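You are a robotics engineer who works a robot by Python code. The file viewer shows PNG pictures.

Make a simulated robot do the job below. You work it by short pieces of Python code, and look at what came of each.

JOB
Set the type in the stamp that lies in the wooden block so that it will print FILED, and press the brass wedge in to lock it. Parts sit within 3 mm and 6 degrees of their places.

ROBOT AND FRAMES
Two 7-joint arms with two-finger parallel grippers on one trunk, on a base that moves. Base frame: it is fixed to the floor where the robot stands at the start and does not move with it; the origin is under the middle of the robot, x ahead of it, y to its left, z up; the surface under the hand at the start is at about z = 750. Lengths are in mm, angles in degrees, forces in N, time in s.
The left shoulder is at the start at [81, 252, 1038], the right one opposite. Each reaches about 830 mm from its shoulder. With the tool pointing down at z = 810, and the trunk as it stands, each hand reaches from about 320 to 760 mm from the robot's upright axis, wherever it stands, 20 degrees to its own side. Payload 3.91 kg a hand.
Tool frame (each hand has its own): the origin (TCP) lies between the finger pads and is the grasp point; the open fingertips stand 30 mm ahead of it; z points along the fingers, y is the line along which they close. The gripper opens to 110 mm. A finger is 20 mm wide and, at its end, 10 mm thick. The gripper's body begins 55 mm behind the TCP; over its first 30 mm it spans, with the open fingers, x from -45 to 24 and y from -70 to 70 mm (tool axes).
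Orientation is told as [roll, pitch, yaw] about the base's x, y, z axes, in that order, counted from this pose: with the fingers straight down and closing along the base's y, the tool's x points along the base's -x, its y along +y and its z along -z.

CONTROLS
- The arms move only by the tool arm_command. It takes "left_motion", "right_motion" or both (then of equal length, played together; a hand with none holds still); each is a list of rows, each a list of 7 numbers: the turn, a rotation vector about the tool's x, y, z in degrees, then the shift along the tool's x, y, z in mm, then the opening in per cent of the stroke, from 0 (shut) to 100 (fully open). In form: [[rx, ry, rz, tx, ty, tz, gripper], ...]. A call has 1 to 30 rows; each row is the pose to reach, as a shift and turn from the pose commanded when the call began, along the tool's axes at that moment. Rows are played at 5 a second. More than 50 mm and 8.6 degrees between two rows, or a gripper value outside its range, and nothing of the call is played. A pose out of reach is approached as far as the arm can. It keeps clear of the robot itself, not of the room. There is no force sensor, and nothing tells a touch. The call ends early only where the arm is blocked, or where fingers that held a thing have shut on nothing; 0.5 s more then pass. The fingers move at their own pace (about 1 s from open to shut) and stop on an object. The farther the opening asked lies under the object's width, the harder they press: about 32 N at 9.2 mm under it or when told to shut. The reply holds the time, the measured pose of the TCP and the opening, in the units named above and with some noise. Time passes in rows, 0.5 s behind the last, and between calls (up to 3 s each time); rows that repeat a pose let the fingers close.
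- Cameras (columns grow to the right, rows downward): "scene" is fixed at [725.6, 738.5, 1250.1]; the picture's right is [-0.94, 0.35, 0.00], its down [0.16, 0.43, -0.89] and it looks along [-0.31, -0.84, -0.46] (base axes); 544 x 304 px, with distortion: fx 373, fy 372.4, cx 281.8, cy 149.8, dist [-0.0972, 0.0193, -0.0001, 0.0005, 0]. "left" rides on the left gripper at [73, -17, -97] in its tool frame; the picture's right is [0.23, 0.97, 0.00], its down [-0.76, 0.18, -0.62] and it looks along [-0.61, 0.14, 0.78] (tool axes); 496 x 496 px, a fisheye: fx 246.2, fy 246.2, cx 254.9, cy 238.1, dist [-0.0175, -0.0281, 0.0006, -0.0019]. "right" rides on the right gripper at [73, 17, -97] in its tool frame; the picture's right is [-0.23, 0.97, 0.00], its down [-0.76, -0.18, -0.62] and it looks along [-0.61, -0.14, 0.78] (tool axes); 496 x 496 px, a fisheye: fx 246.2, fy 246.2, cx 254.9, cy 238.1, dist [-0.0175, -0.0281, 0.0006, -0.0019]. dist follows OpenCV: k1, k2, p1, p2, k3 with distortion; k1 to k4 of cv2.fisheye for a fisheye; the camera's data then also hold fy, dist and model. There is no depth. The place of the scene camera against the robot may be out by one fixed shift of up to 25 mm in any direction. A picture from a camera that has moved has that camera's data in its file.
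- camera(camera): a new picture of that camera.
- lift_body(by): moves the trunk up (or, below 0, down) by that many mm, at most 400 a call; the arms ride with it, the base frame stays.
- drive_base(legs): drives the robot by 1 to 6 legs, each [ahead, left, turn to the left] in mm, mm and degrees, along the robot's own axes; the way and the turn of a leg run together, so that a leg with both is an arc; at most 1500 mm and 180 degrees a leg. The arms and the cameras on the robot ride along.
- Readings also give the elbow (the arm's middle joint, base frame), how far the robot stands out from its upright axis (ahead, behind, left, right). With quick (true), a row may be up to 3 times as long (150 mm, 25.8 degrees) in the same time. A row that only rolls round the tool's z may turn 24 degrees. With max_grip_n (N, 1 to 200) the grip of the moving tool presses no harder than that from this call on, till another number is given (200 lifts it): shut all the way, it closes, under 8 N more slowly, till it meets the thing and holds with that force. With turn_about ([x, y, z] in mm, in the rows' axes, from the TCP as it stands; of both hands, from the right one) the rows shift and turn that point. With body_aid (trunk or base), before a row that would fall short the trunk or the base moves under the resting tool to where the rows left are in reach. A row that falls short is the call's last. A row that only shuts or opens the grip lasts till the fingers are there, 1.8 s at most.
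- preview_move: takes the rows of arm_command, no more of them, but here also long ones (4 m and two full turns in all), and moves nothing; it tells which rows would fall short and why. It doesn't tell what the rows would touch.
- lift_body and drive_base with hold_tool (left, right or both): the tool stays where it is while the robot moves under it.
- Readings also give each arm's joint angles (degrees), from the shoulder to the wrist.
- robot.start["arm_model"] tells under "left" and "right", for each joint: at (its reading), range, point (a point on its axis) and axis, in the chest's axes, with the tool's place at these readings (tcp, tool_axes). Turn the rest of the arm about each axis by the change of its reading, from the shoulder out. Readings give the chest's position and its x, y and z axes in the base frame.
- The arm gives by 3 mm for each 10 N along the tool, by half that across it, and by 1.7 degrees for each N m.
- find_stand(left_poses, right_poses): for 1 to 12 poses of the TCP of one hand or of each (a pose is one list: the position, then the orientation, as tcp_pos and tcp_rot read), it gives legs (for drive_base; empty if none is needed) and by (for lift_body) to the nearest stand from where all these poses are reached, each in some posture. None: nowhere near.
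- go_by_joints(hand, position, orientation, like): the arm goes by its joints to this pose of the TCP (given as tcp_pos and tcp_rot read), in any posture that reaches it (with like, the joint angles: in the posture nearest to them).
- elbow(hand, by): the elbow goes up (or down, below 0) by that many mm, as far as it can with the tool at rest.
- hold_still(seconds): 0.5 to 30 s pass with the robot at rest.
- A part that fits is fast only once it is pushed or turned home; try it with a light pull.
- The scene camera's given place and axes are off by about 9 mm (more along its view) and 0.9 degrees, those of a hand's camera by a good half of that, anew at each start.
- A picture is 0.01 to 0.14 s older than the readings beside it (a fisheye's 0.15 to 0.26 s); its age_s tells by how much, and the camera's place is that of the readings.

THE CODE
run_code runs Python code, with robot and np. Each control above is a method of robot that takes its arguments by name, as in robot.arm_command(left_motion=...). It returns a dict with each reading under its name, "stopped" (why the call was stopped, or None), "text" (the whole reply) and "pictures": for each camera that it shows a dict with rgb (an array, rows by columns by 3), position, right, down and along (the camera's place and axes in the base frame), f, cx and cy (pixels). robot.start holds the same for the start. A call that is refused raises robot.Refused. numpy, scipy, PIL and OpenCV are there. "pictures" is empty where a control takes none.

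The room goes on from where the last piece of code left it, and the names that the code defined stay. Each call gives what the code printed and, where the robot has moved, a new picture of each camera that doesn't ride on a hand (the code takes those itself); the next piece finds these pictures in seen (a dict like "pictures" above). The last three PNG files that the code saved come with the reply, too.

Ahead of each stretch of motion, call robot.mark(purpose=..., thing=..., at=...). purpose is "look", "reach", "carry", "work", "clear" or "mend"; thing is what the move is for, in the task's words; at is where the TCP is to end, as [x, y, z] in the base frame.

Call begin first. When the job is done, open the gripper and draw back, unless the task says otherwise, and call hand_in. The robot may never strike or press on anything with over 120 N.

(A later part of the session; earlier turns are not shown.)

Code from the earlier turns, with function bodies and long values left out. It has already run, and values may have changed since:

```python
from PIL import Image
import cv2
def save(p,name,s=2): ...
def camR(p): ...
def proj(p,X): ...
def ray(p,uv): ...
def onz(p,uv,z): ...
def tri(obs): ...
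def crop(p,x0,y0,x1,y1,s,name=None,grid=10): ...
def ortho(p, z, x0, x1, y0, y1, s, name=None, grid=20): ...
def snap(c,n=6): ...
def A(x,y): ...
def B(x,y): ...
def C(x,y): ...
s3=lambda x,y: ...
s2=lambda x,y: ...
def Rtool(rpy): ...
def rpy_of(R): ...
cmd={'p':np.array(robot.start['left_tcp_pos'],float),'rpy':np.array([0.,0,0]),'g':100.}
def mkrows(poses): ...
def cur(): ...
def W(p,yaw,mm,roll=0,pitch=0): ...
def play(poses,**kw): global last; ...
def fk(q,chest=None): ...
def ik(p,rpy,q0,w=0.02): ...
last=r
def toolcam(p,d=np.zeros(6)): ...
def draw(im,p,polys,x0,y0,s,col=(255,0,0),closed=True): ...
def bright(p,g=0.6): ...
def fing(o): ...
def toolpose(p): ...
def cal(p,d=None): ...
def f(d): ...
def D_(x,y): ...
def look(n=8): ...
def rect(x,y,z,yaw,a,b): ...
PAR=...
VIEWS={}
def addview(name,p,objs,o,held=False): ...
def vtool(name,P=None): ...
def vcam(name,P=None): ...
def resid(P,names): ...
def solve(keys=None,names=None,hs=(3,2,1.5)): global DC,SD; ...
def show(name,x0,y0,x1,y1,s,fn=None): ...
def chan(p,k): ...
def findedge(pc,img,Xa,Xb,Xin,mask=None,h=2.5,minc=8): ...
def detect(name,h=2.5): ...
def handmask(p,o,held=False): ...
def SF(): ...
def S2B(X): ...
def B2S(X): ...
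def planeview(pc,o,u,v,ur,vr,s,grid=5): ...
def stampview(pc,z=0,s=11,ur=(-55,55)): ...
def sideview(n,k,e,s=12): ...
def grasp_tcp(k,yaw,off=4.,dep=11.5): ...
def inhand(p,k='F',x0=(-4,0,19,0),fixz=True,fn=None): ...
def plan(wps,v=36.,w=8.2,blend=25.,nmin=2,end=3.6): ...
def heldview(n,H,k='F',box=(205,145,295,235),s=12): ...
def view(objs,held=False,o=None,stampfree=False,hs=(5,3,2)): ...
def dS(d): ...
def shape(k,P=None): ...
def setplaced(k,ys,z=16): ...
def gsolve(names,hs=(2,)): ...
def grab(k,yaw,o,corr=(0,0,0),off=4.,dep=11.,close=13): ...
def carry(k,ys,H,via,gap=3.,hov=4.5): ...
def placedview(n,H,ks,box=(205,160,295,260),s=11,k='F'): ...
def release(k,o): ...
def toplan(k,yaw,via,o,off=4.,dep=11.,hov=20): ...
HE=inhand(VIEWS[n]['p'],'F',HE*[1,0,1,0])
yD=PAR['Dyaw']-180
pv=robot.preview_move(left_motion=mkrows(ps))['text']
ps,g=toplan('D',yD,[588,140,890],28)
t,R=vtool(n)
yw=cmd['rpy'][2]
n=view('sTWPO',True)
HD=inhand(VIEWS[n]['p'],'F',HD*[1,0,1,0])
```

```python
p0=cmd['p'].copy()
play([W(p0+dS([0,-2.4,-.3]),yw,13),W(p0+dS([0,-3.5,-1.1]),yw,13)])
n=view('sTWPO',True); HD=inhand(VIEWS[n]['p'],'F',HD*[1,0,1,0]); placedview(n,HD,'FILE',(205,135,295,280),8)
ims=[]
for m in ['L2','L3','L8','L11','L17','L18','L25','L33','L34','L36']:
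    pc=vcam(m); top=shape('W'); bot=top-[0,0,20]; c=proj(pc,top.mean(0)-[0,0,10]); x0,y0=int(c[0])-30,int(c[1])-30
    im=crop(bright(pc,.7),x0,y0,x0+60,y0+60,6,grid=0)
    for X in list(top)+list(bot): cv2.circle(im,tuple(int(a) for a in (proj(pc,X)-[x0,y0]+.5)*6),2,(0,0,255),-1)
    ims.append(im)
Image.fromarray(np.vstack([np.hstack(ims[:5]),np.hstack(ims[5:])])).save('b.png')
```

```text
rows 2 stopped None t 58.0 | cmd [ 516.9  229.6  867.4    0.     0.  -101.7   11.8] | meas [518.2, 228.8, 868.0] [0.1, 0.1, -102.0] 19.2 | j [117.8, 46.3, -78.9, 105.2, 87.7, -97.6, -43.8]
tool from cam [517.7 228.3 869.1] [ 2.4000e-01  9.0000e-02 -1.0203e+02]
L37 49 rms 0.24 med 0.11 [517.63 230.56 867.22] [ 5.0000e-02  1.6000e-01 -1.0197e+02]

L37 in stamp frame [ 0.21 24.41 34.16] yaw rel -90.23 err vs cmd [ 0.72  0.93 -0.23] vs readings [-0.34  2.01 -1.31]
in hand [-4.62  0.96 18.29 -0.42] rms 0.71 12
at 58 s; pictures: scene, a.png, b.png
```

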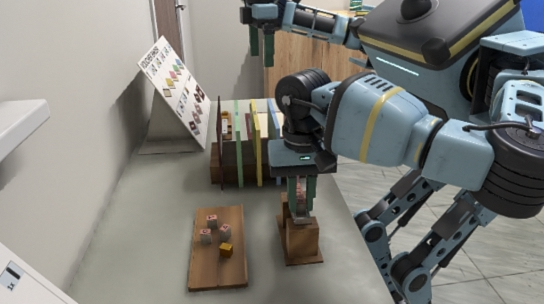

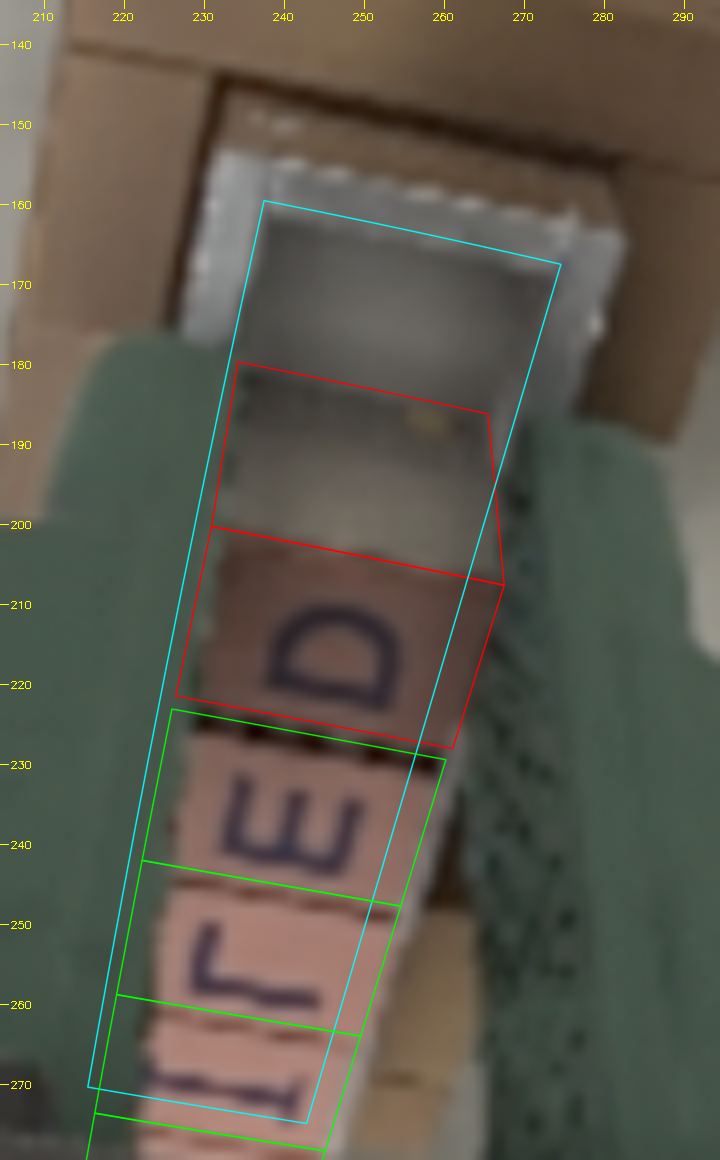

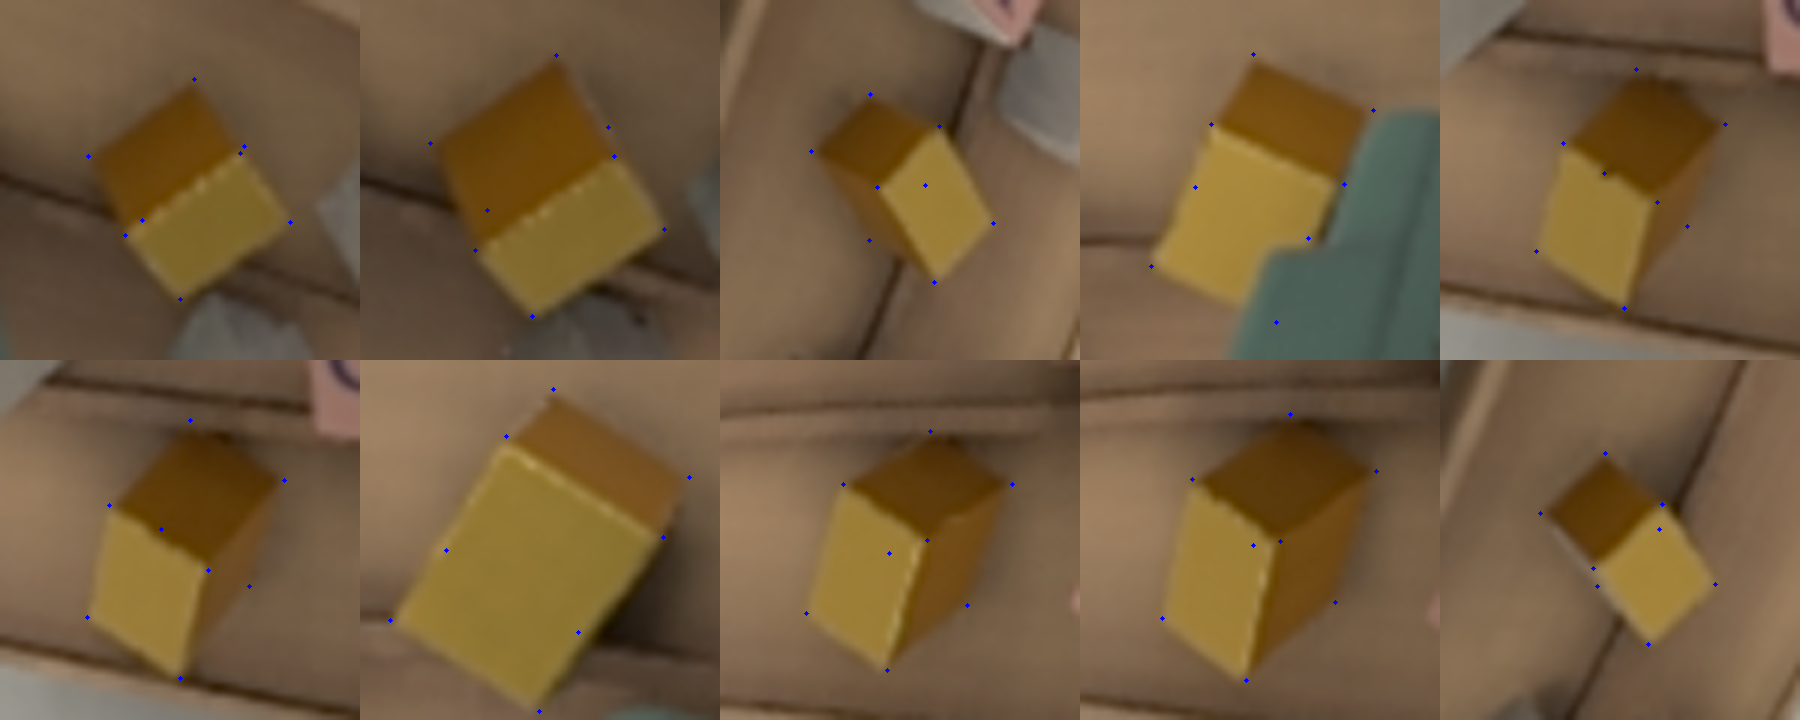

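```python
play([W(cmd['p']+dS([-.1,-1.2,.7]),yw,13)])
n=view('sTWPO',True); HD=inhand(VIEWS[n]['p'],'F',HD*[1,0,1,0]); placedview(n,HD,'FILE',(205,135,295,280),8)
```

```text
rows 1 stopped None t 58.5 | cmd [ 516.6  228.5  868.1    0.     0.  -101.7   11.8] | meas [518.1, 228.5, 868.1] [0.2, 0.1, -101.9] 19.2 | j [117.8, 46.3, -78.9, 105.2, 87.7, -97.7, -43.6]
tool from cam [517.6 228.  869.1] [   0.27    0.14 -101.94]
L38 49 rms 0.24 med 0.16 [516.98 229.23 867.49] [   0.11    0.12 -101.99]

L38 in stamp frame [-0.15 22.98 34.43] yaw rel -90.25 err vs cmd [ 0.41  0.76 -0.66] vs readings [-0.87  1.   -1.11]
in hand [-4.67  0.98 18.29 -0.22] rms 0.64 10
at 58 s; pictures: scene, a.png
```

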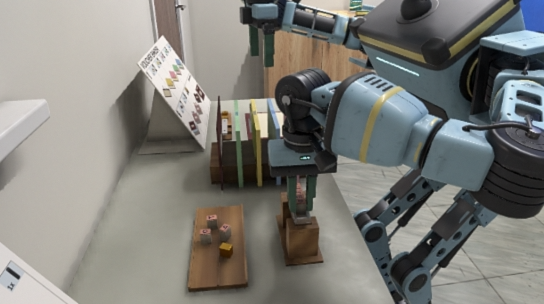

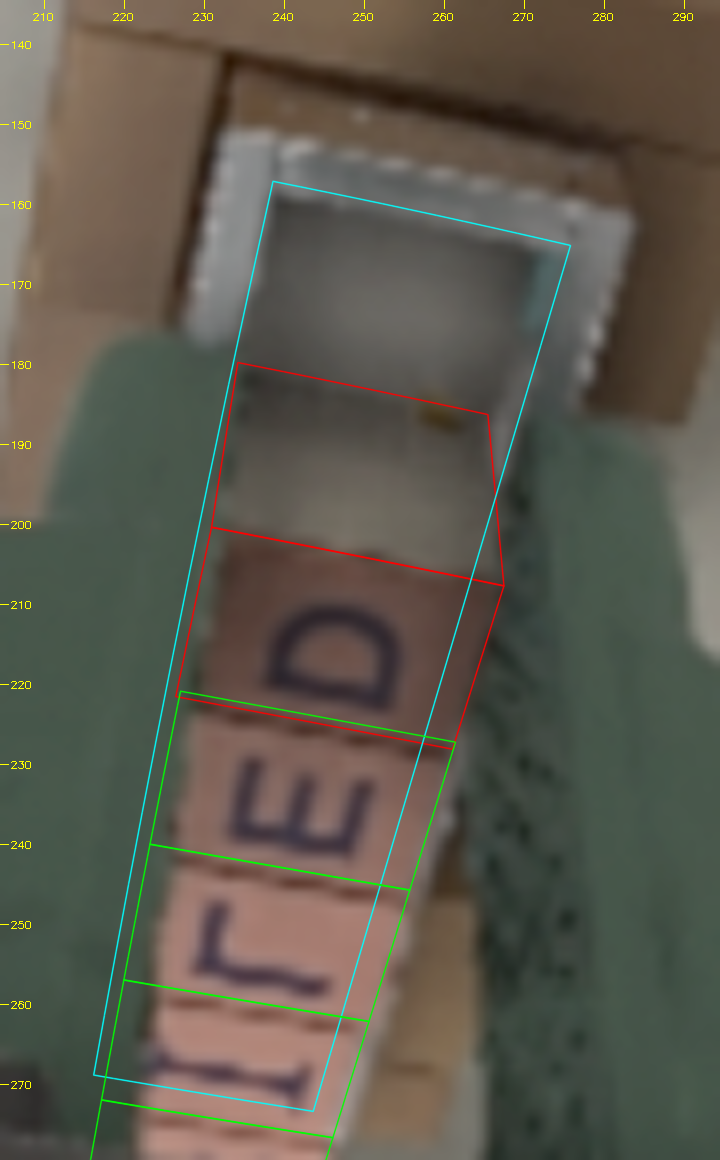

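```python
release('type D',28)
n=view('sTWPO',True); nD=n
for k,y in zip('FILED',[-38,-24,-9.9,4.1,18.2]): setplaced(k,y)
placedview(n,HD,'FILED',(205,135,295,280),8)
yW=PAR['Wyaw']-180
ps,g=toplan('W',yW,[600,226,888],28,3.5,7.5,22)
robot.mark(purpose='reach',thing='brass wedge',at=g.round(1).tolist()); play(ps)
n=view('WPOT'); show(n,150,100,400,300,5,'b.png'); t,R=vtool(n); print(g,'W in tool',R.T@(shape('W').mean(0)-t)); save(bright(VIEWS[n]['p'],.8),'c.png')
```

```text
rows 1 stopped None t 59.0 | cmd [ 516.6  228.5  868.1    0.     0.  -101.7   25.5] | meas [517.0, 227.3, 868.3] [0.2, 0.2, -101.9] 28.3 | j [117.9, 46.1, -78.9, 105.3, 87.7, -97.7, -43.4]
tool from cam [517.2 227.2 868.4] [   0.18    0.13 -102.08]
L39 53 rms 0.26 med 0.22 [516.38 227.84 867.9 ] [ 7.00e-02  1.50e-01 -1.02e+02]

L39 in stamp frame [-0.46 21.49 34.84] yaw rel -90.27 err vs cmd [-0.19 -0.63 -0.25] vs readings [-0.71  0.6  -0.44]
rows 9 stopped None t 61.3 | cmd [ 660.3  220.9  822.9    0.     0.  -128.2   25.5] | meas [659.0, 221.2, 823.8] [-0.3, 0.2, -128.3] 28.3 | j [117.7, 26.2, -82.6, 61.5, 82.9, -91.7, -93.3]
tool from cam [660.8 222.8 823.3] [  -0.22    0.14 -128.13]
L40 17 rms 0.33 med 0.25 [660.58 222.84 823.14] [  -0.25    0.21 -128.22]

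L40 in stamp frame [141.75  45.92  -9.92] yaw rel -116.49 err vs cmd [0.31 1.93 0.27] vs readings [ 0.69  0.82 -0.39]
[660.27251206 220.90462292 800.86605012] W in tool [-5.37111932  1.15406933 44.75109256]
at 61 s; pictures: scene, a.png, b.png, c.png
```

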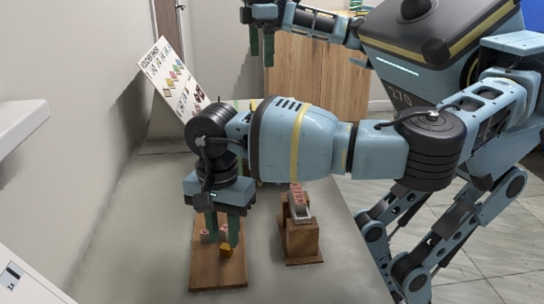

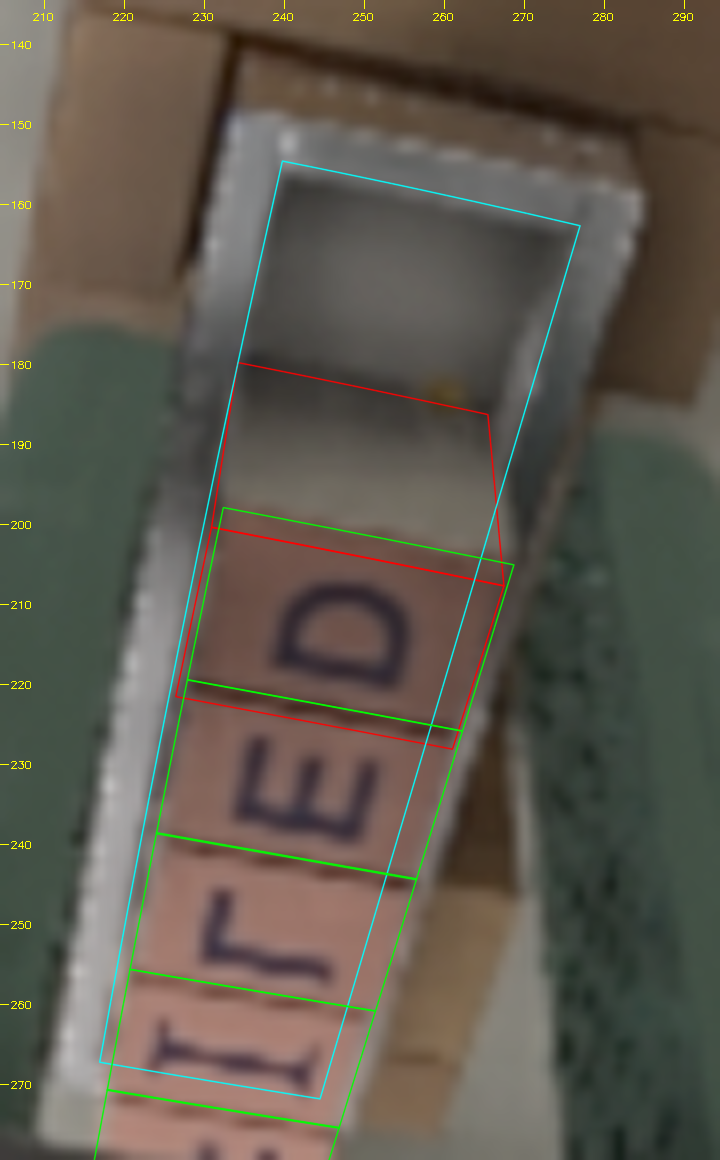

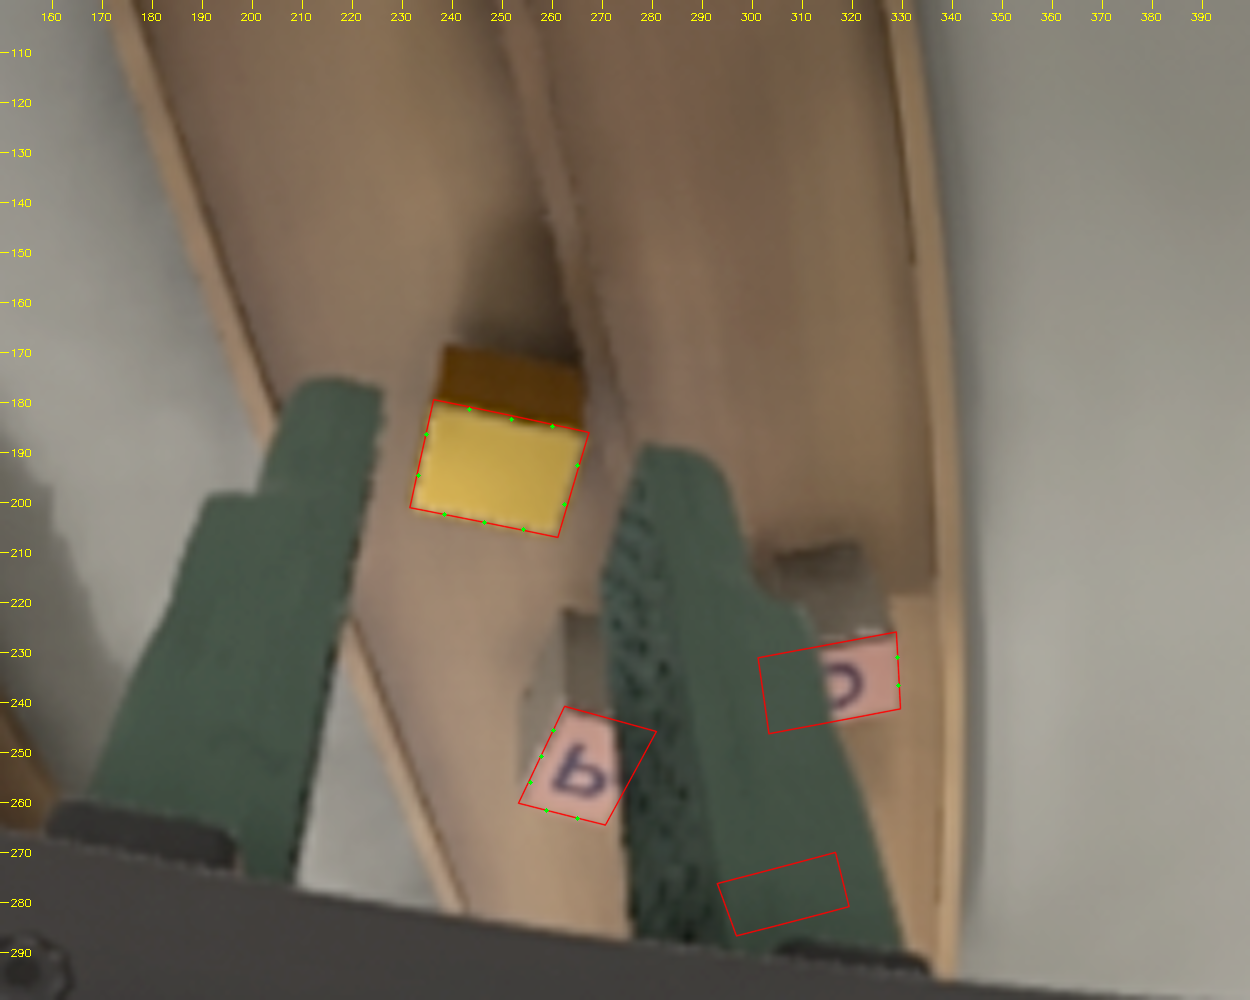

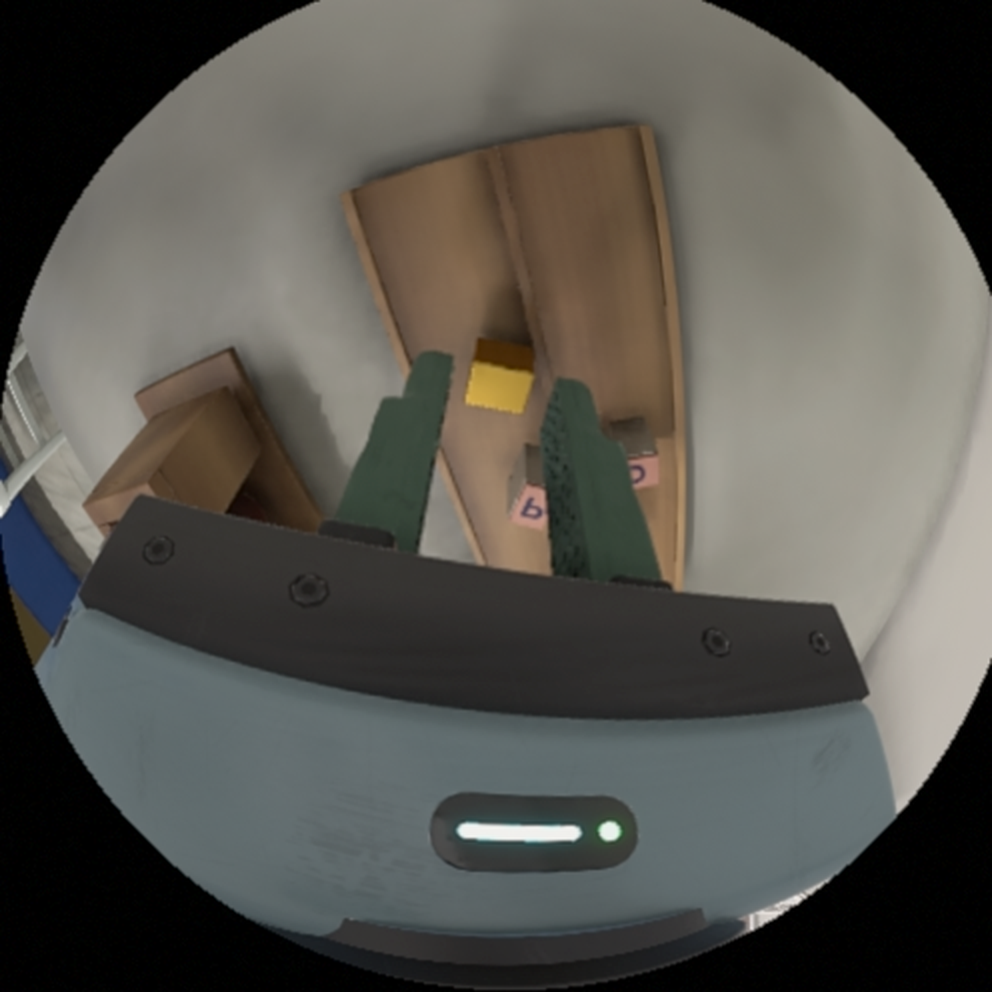

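```python
old=SF()[0].copy()
solve(['sx','sy']+['%s_%d'%(m,i) for m in['L38','L39'] for i in range(6)],['L38','L39'],(2.5,2)); print('stamp shift',SF()[0]-old, 'D centre',B2S(shape('Dp').mean(0)))
Image.fromarray(np.vstack([stampview(bright(vcam('L39'),.8),z,12) for z in(0,16,-9.3)])).save('a.png')
g=grasp_tcp('W',yW,3.2,7.5)
play(plan([W(g+[0,-.8,0],yW,28)],v=14,end=2.8))
n=view('WPO'); t,R=vtool(n); print('W in tool',R.T@(shape('W').mean(0)-t)); show(n,170,130,350,290,6,'b.png');
```

```text
L38 49 rms 0.21 med 0.07 [517.11 228.91 867.47] [ 8.0000e-02  1.4000e-01 -1.0193e+02]
L39 53 rms 0.27 med 0.17 [516.5  227.52 867.89] [ 3.0000e-02  1.7000e-01 -1.0195e+02]
sx 512.58(0.18), sy 206.22(0.19)
stamp shift [ 0.12835108 -0.48280259  0.        ] D centre [-0.22385497 18.64661089 16.        ]
rows 4 stopped None t 62.4 | cmd [ 660.1  219.9  800.9    0.     0.  -128.2   25.5] | meas [660.8, 219.9, 801.2] [-0.3, 0.2, -128.3] 28.3 | j [115.5, 25.7, -82.9, 60.9, 81.7, -89.7, -93.4]
tool from cam [661.8 219.4 800.7] [  -0.15    0.18 -128.13]
L41 14 rms 0.38 med 0.3 [661.04 220.46 800.65] [  -0.24    0.2  -128.24]

L41 in stamp frame [142.46  44.13 -32.41] yaw rel -116.51 err vs cmd [ 0.95  0.59 -0.22] vs readings [-0.27  0.79 -0.31]
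W in tool [-3.6996438  -0.78233583 22.27390595]
at 62 s; pictures: scene, a.png, b.png
```

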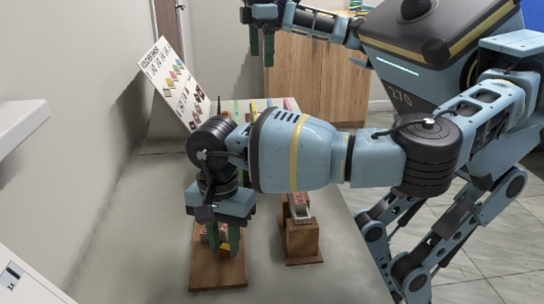

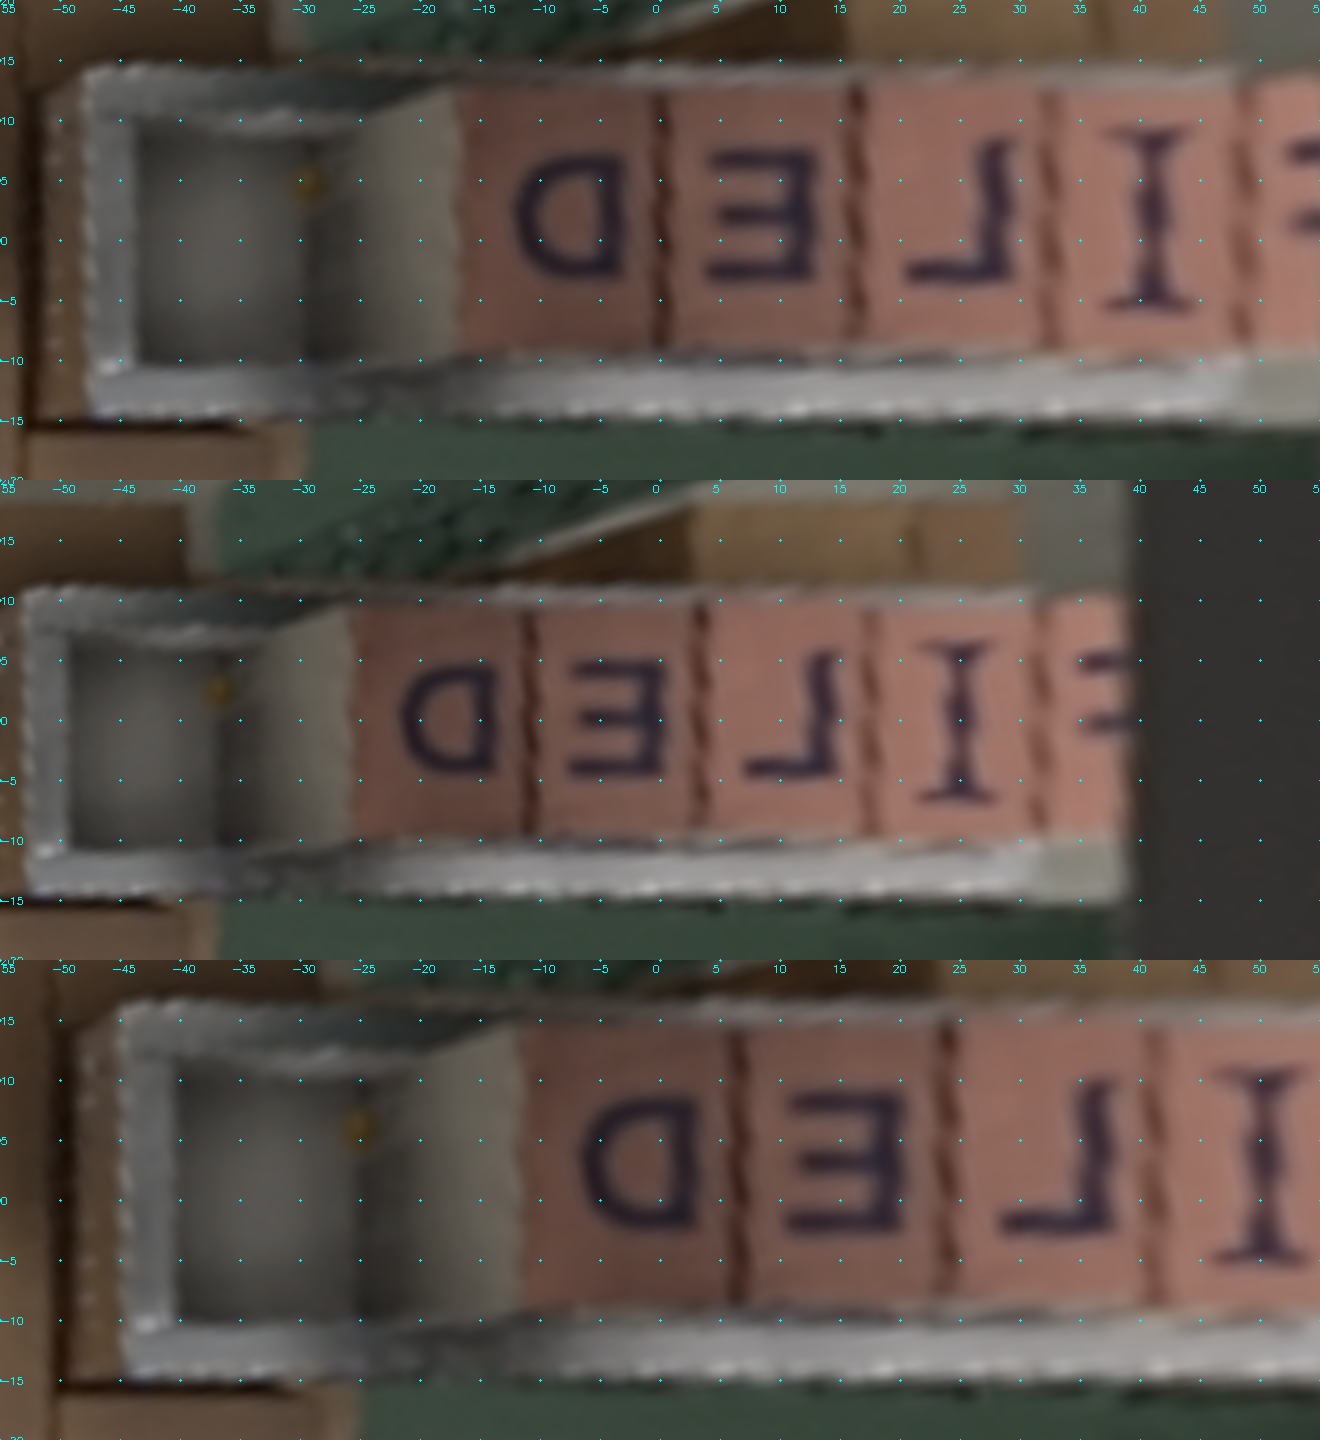

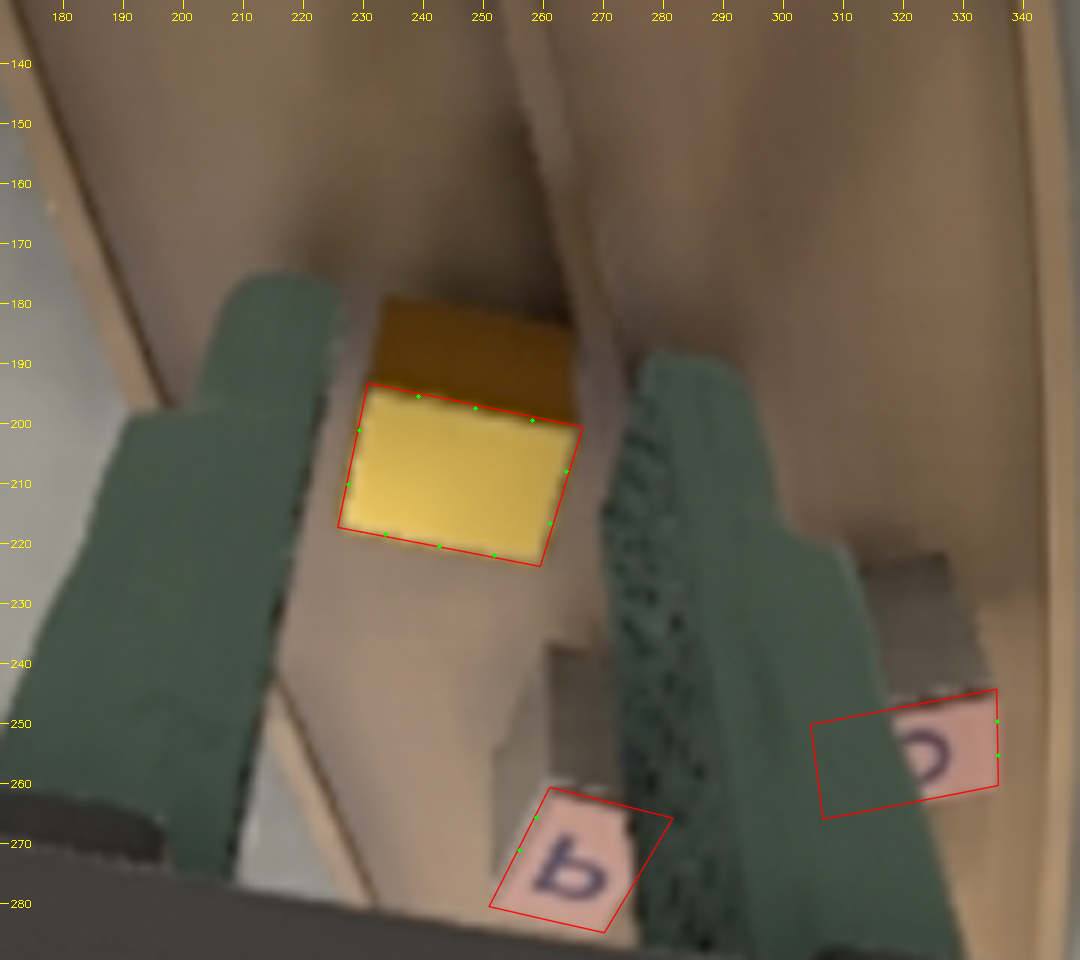

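```python
play([W(cmd['p'],yW,10)])
n=view('PO',True); HW=inhand(VIEWS[n]['p'],'W',(-3.7,0,22.3,0)); Image.fromarray(heldview(n,HW*[1,0,1,0],'W')).save('b.png')
assert 17<last['left_opening']<21 and abs(HW[0]+3.7)<1.3
yw=PAR['syaw']-90; T=S2B([0,35.1+1.2-HW[0],42.3+4])
robot.mark(purpose='carry',thing='brass wedge',at=S2B([0,35.1-HW[0],33]).round(1).tolist())
play(plan([W(cmd['p']+[-1,0,44],yW+1,10),W([585,240,895],yw-10,10),W(T+dS([2,5,16]),yw,10),W(T,yw,10)],v=30,end=4.2))
n=view('sTWPO'.replace('W',''),True); HW=inhand(VIEWS[n]['p'],'W',HW*[1,0,1,0]); placedview(n,HW,'FILED',(205,135,295,280),8,'W')
```

```text
rows 1 stopped None t 63.0 | cmd [ 660.1  219.9  800.9    0.     0.  -128.2    9.1] | meas [660.7, 220.0, 801.3] [-0.3, 0.2, -128.2] 19.1 | j [115.5, 25.7, -82.8, 60.9, 81.7, -89.7, -93.4]
tool from cam [661.7 219.4 800.8] [  -0.15    0.19 -128.12]
L42 5 rms 0.3 med 0.25 [660.49 220.53 800.3 ] [  -0.27    0.21 -128.17]

L42 in stamp frame [141.91  44.09 -32.76] yaw rel -116.44 err vs cmd [ 0.41  0.66 -0.56] vs readings [-0.72  0.82 -0.76]
in hand [-3.96  0.44 22.3  -0.46] rms 0.28 14
rows 10 stopped None t 65.3 | cmd [ 520.8  245.6  879.4    0.     0.  -101.7    9.1] | meas [521.8, 245.6, 880.9] [0.0, 0.2, -102.0] 19.1 | j [119.4, 47.8, -79.1, 103.8, 89.0, -98.4, -46.3]
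tool from cam [523.8 244.6 880.9] [-4.0000e-02  2.7000e-01 -1.0205e+02]
L43 35 rms 0.24 med 0.1 [522.33 246.06 880.17] [  -0.13    0.32 -101.96]

L43 in stamp frame [ 1.44 40.98 47.1 ] yaw rel -90.23 err vs cmd [1.56 0.41 0.8 ] vs readings [-0.47  0.96 -0.75]
in hand [-3.7   1.01 22.31  0.31] rms 0.64 12
at 65 s; pictures: scene, b.png, a.png
```

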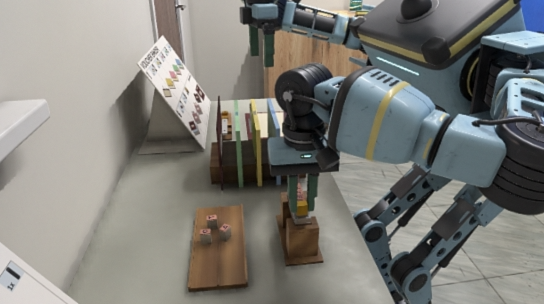

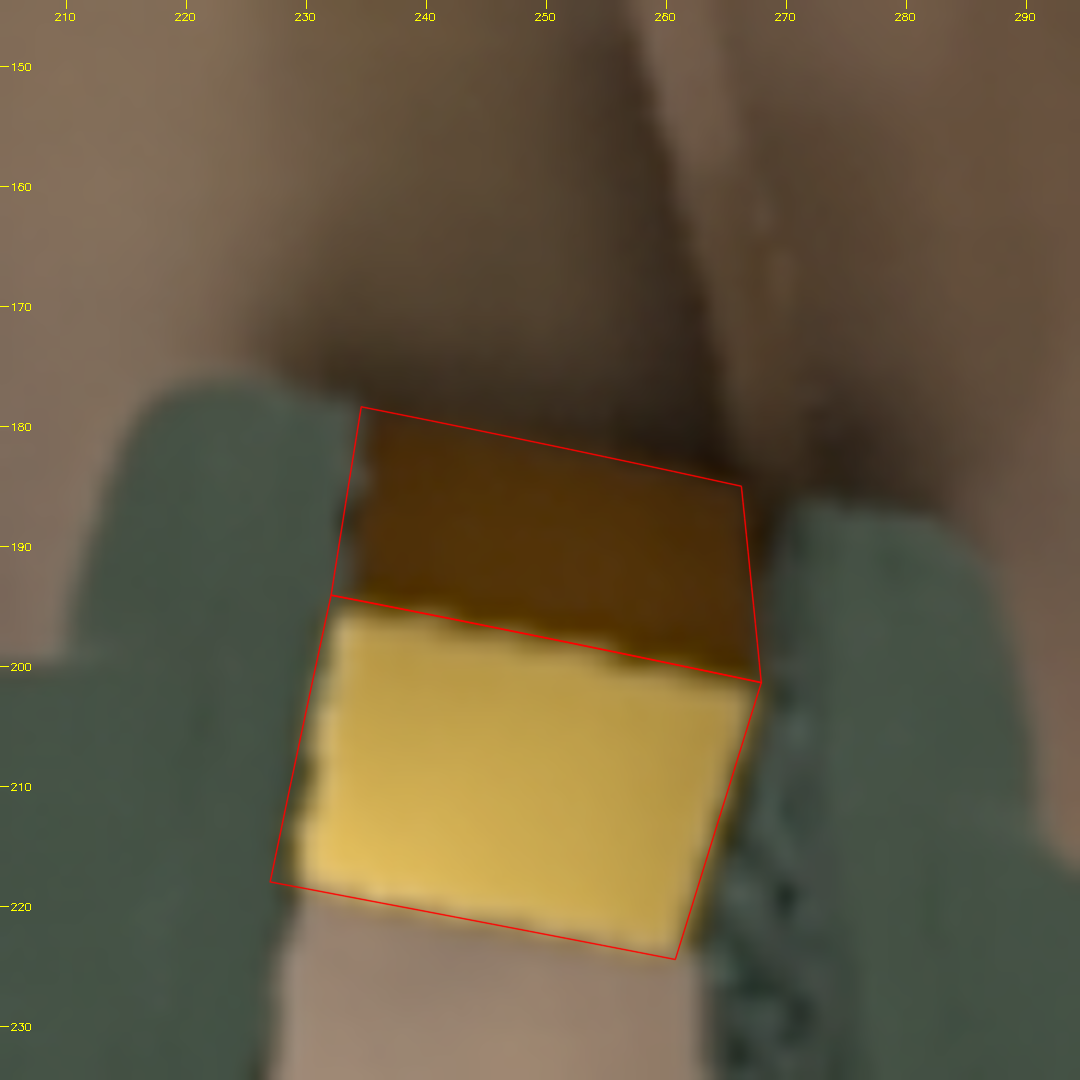

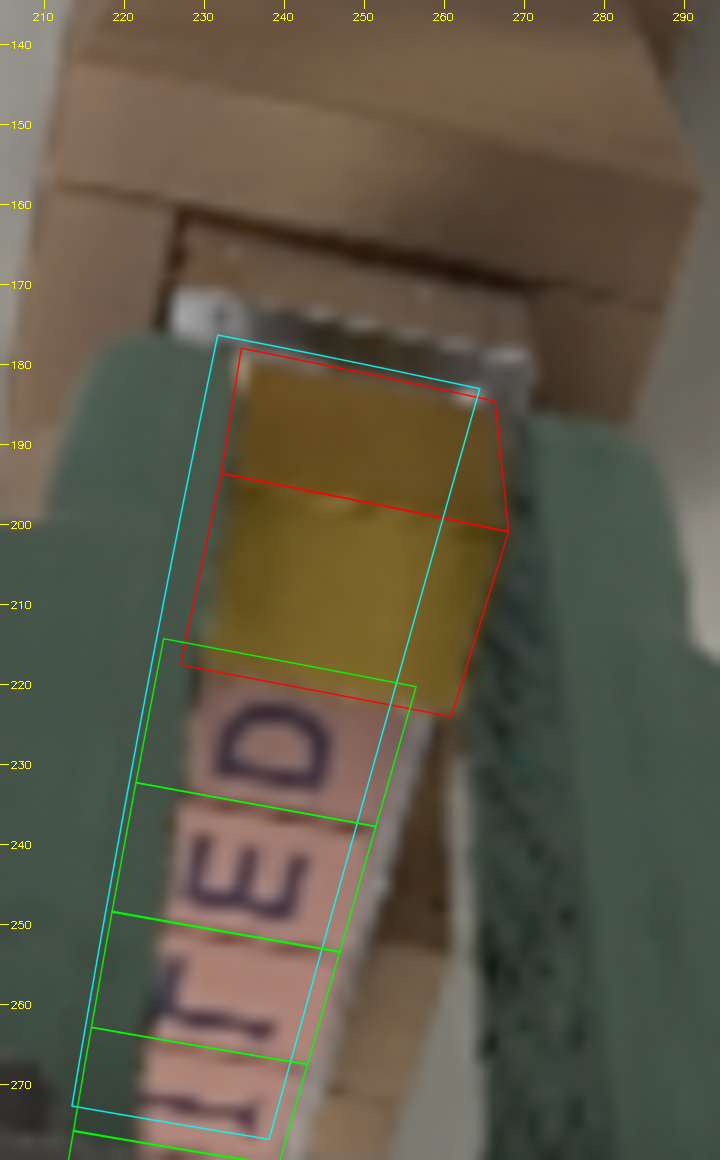

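```python
p0=cmd['p'].copy()
play([W(p0+dS([-1.2,-1.6,-1.6]),yw,10),W(p0+dS([-1.4,-1.9,-2.5]),yw,10)])
n=view('sTPO',True); HW=inhand(VIEWS[n]['p'],'W',HW*[1,0,1,0]); placedview(n,HW,'FILED',(205,135,295,280),8,'W')
```

```text
rows 2 stopped None t 66.0 | cmd [ 519.   244.1  876.9    0.     0.  -101.7    9.1] | meas [519.6, 243.3, 877.3] [0.0, 0.2, -102.0] 19.1 | j [119.1, 47.9, -79.1, 104.4, 88.8, -98.2, -45.9]
tool from cam [520.1 244.1 877.5] [-8.0000e-02  2.9000e-01 -1.0214e+02]
L44 35 rms 0.21 med 0.14 [520.01 243.92 877.37] [-4.0000e-02  2.6000e-01 -1.0204e+02]

L44 in stamp frame [-0.39 38.42 44.31] yaw rel -90.31 err vs cmd [ 1.   -0.15  0.51] vs readings [ 0.15  0.2  -0.03]
in hand [-3.75  0.94 22.31  1.09] rms 0.67 13
at 66 s; pictures: scene, a.png
```

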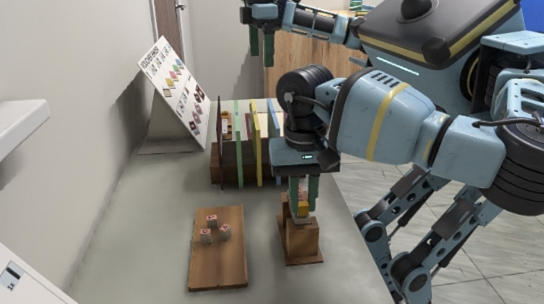

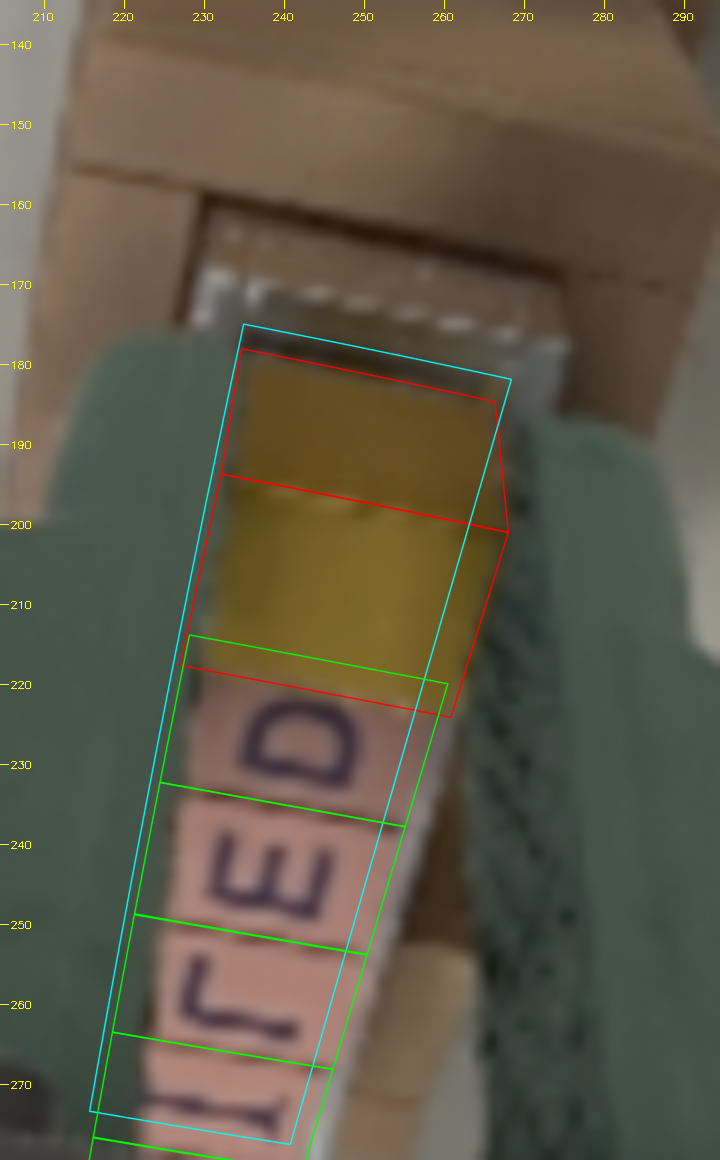

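```python
robot.mark(purpose='work',thing='brass wedge',at=S2B([0,38.9,32.7]).round(1).tolist())
play(plan([W(cmd['p']+dS([.2,.5,-11]),yw,10)],v=7,end=2.2))
n=view('sTPO',True); HW=inhand(VIEWS[n]['p'],'W',HW*[1,0,1,0]); placedview(n,HW,'FILED',(205,135,295,280),8,'W')
```

```text
rows 4 stopped None t 67.1 | cmd [ 519.3  244.5  865.9    0.     0.  -101.7    9.1] | meas [518.8, 244.2, 867.9] [0.1, 0.1, -102.0] 19.1 | j [118.0, 48.2, -79.4, 104.7, 87.8, -97.2, -46.0]
tool from cam [520.9 244.3 866.6] [ 8.00e-02  1.20e-01 -1.02e+02]
L45 33 rms 0.28 med 0.07 [519.81 244.64 866.52] [-3.0000e-02  1.6000e-01 -1.0197e+02]

L45 in stamp frame [-0.74 39.09 33.46] yaw rel -90.23 err vs cmd [0.5  0.13 0.66] vs readings [-0.04  0.39 -0.72]
in hand [-3.78  1.05 22.31  0.88] rms 0.71 13
at 67 s; pictures: scene, a.png
```

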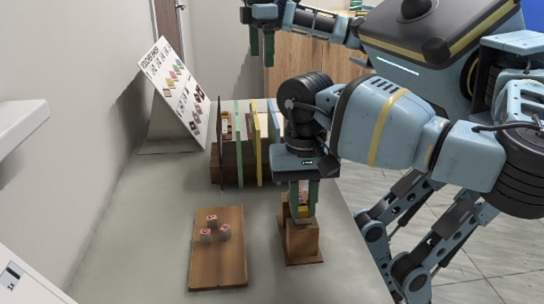

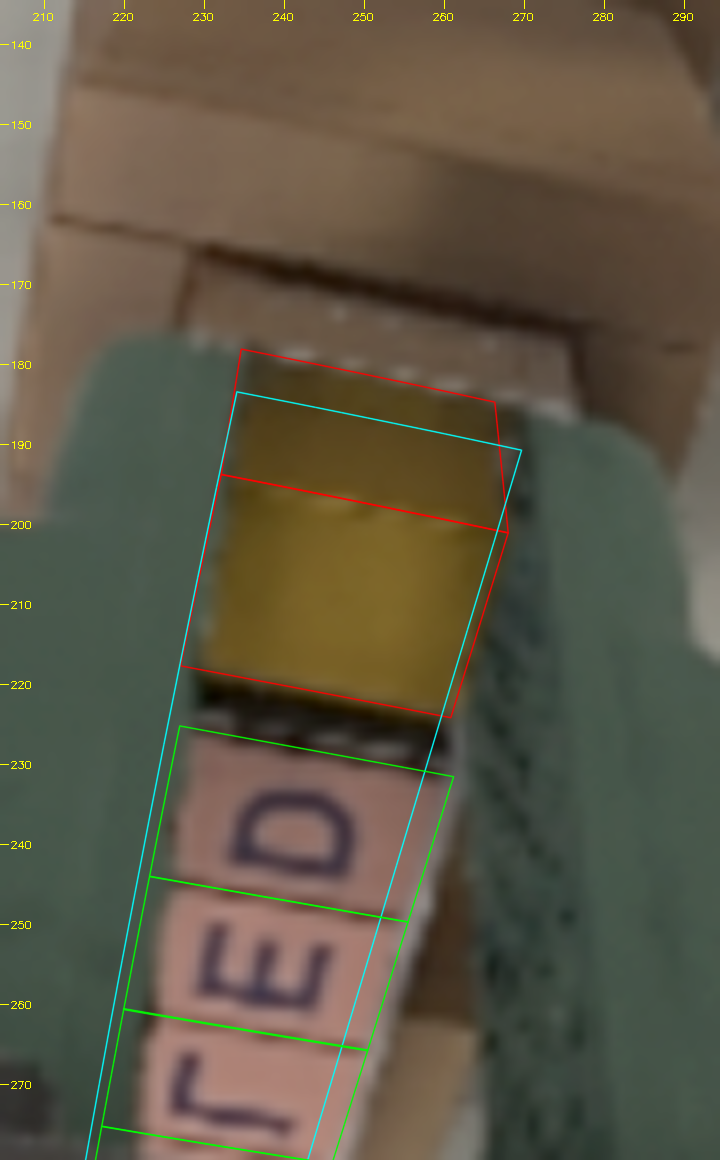

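```python
pW=cmd['p'].copy(); nW0=n
play([W(pW+[0,0,-z],yw,10) for z in(2.5,5,7)])
n=view('sTPO',True); HW=inhand(VIEWS[n]['p'],'W',HW*[1,0,1,0]); placedview(n,HW,'FILED',(205,135,295,280),8,'W')
```

```text
rows 3 stopped None t 67.8 | cmd [ 519.3  244.5  858.9    0.     0.  -101.7    9.1] | meas [519.9, 244.0, 867.3] [0.4, 0.2, -102.0] 19.1 | j [117.8, 48.2, -79.3, 104.7, 87.5, -97.0, -46.0]
tool from cam [520.  244.6 866.9] [   0.34    0.31 -102.  ]
L46 33 rms 0.28 med 0.08 [519.74 244.61 866.29] [   0.23    0.3  -101.99]

L46 in stamp frame [-0.8  39.04 33.23] yaw rel -90.25 err vs cmd [0.43 0.1  7.43] vs readings [-0.21  0.3  -0.81]
in hand [-3.74  0.89 22.31  0.94] rms 0.65 13
at 68 s; pictures: scene, a.png
```

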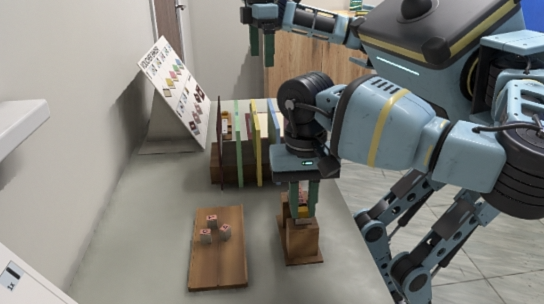

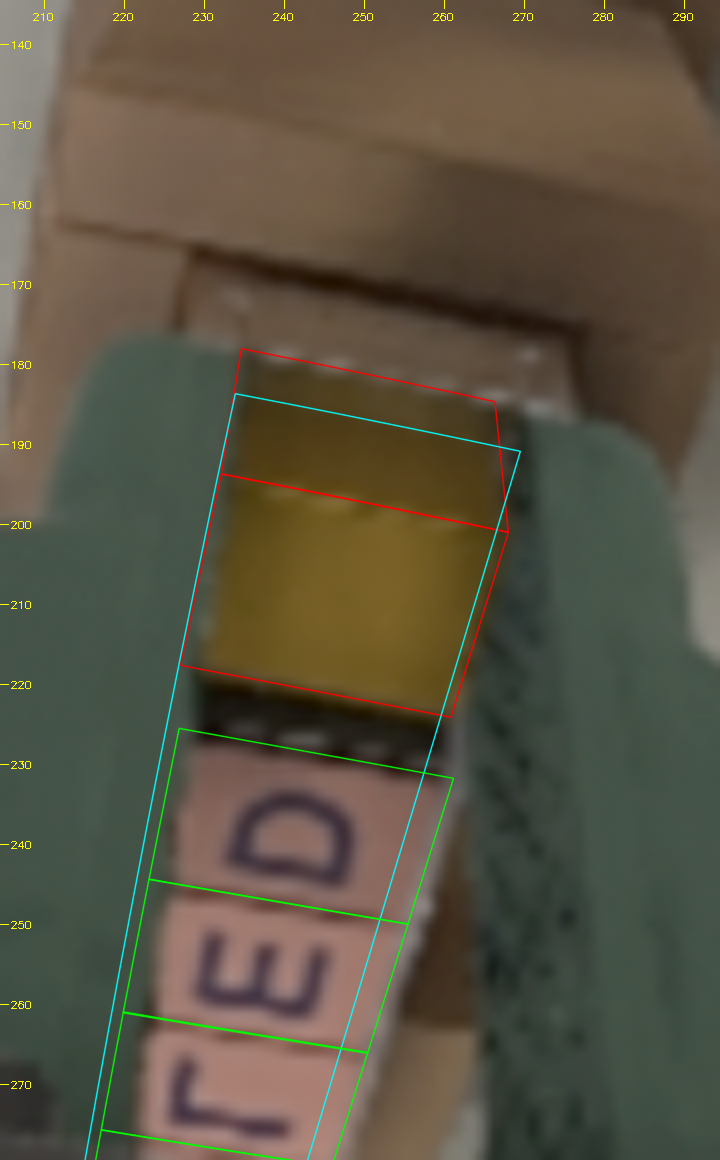

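```python
nW1=n
robot.mark(purpose='work',thing='brass wedge',at=(pW+[0,0,3.5]).round(1).tolist())
play([W(pW+[0,0,z],yw,10) for z in(-3.5,0,2.3,3.7)])
n=view('TPO',True); nW2=n
Image.fromarray(np.hstack([crop(bright(VIEWS[m]['p'],.7),205,135,295,280,8) for m in(nW1,nW2)])).save('a.png')
crop(snap('scene',10),275,165,325,235,14,'c.png');
```

```text
rows 4 stopped None t 69.1 | cmd [ 519.3  244.5  869.6    0.     0.  -101.7    9.1] | meas [520.2, 243.9, 867.4] [0.3, 0.3, -102.0] 19.1 | j [117.9, 48.1, -79.2, 104.8, 87.6, -97.4, -45.8]
tool from cam [521.1 245.  869.3] [ 2.7000e-01 -4.0000e-02 -1.0182e+02]
L47 30 rms 0.3 med 0.16 [519.61 244.69 867.23] [ 9.0000e-02  1.8000e-01 -1.0195e+02]

L47 in stamp frame [-0.94 39.09 34.16] yaw rel -90.22 err vs cmd [ 0.3   0.18 -2.34] vs readings [-1.04  0.25 -1.14]
at 69 s; pictures: scene, a.png, c.png
```

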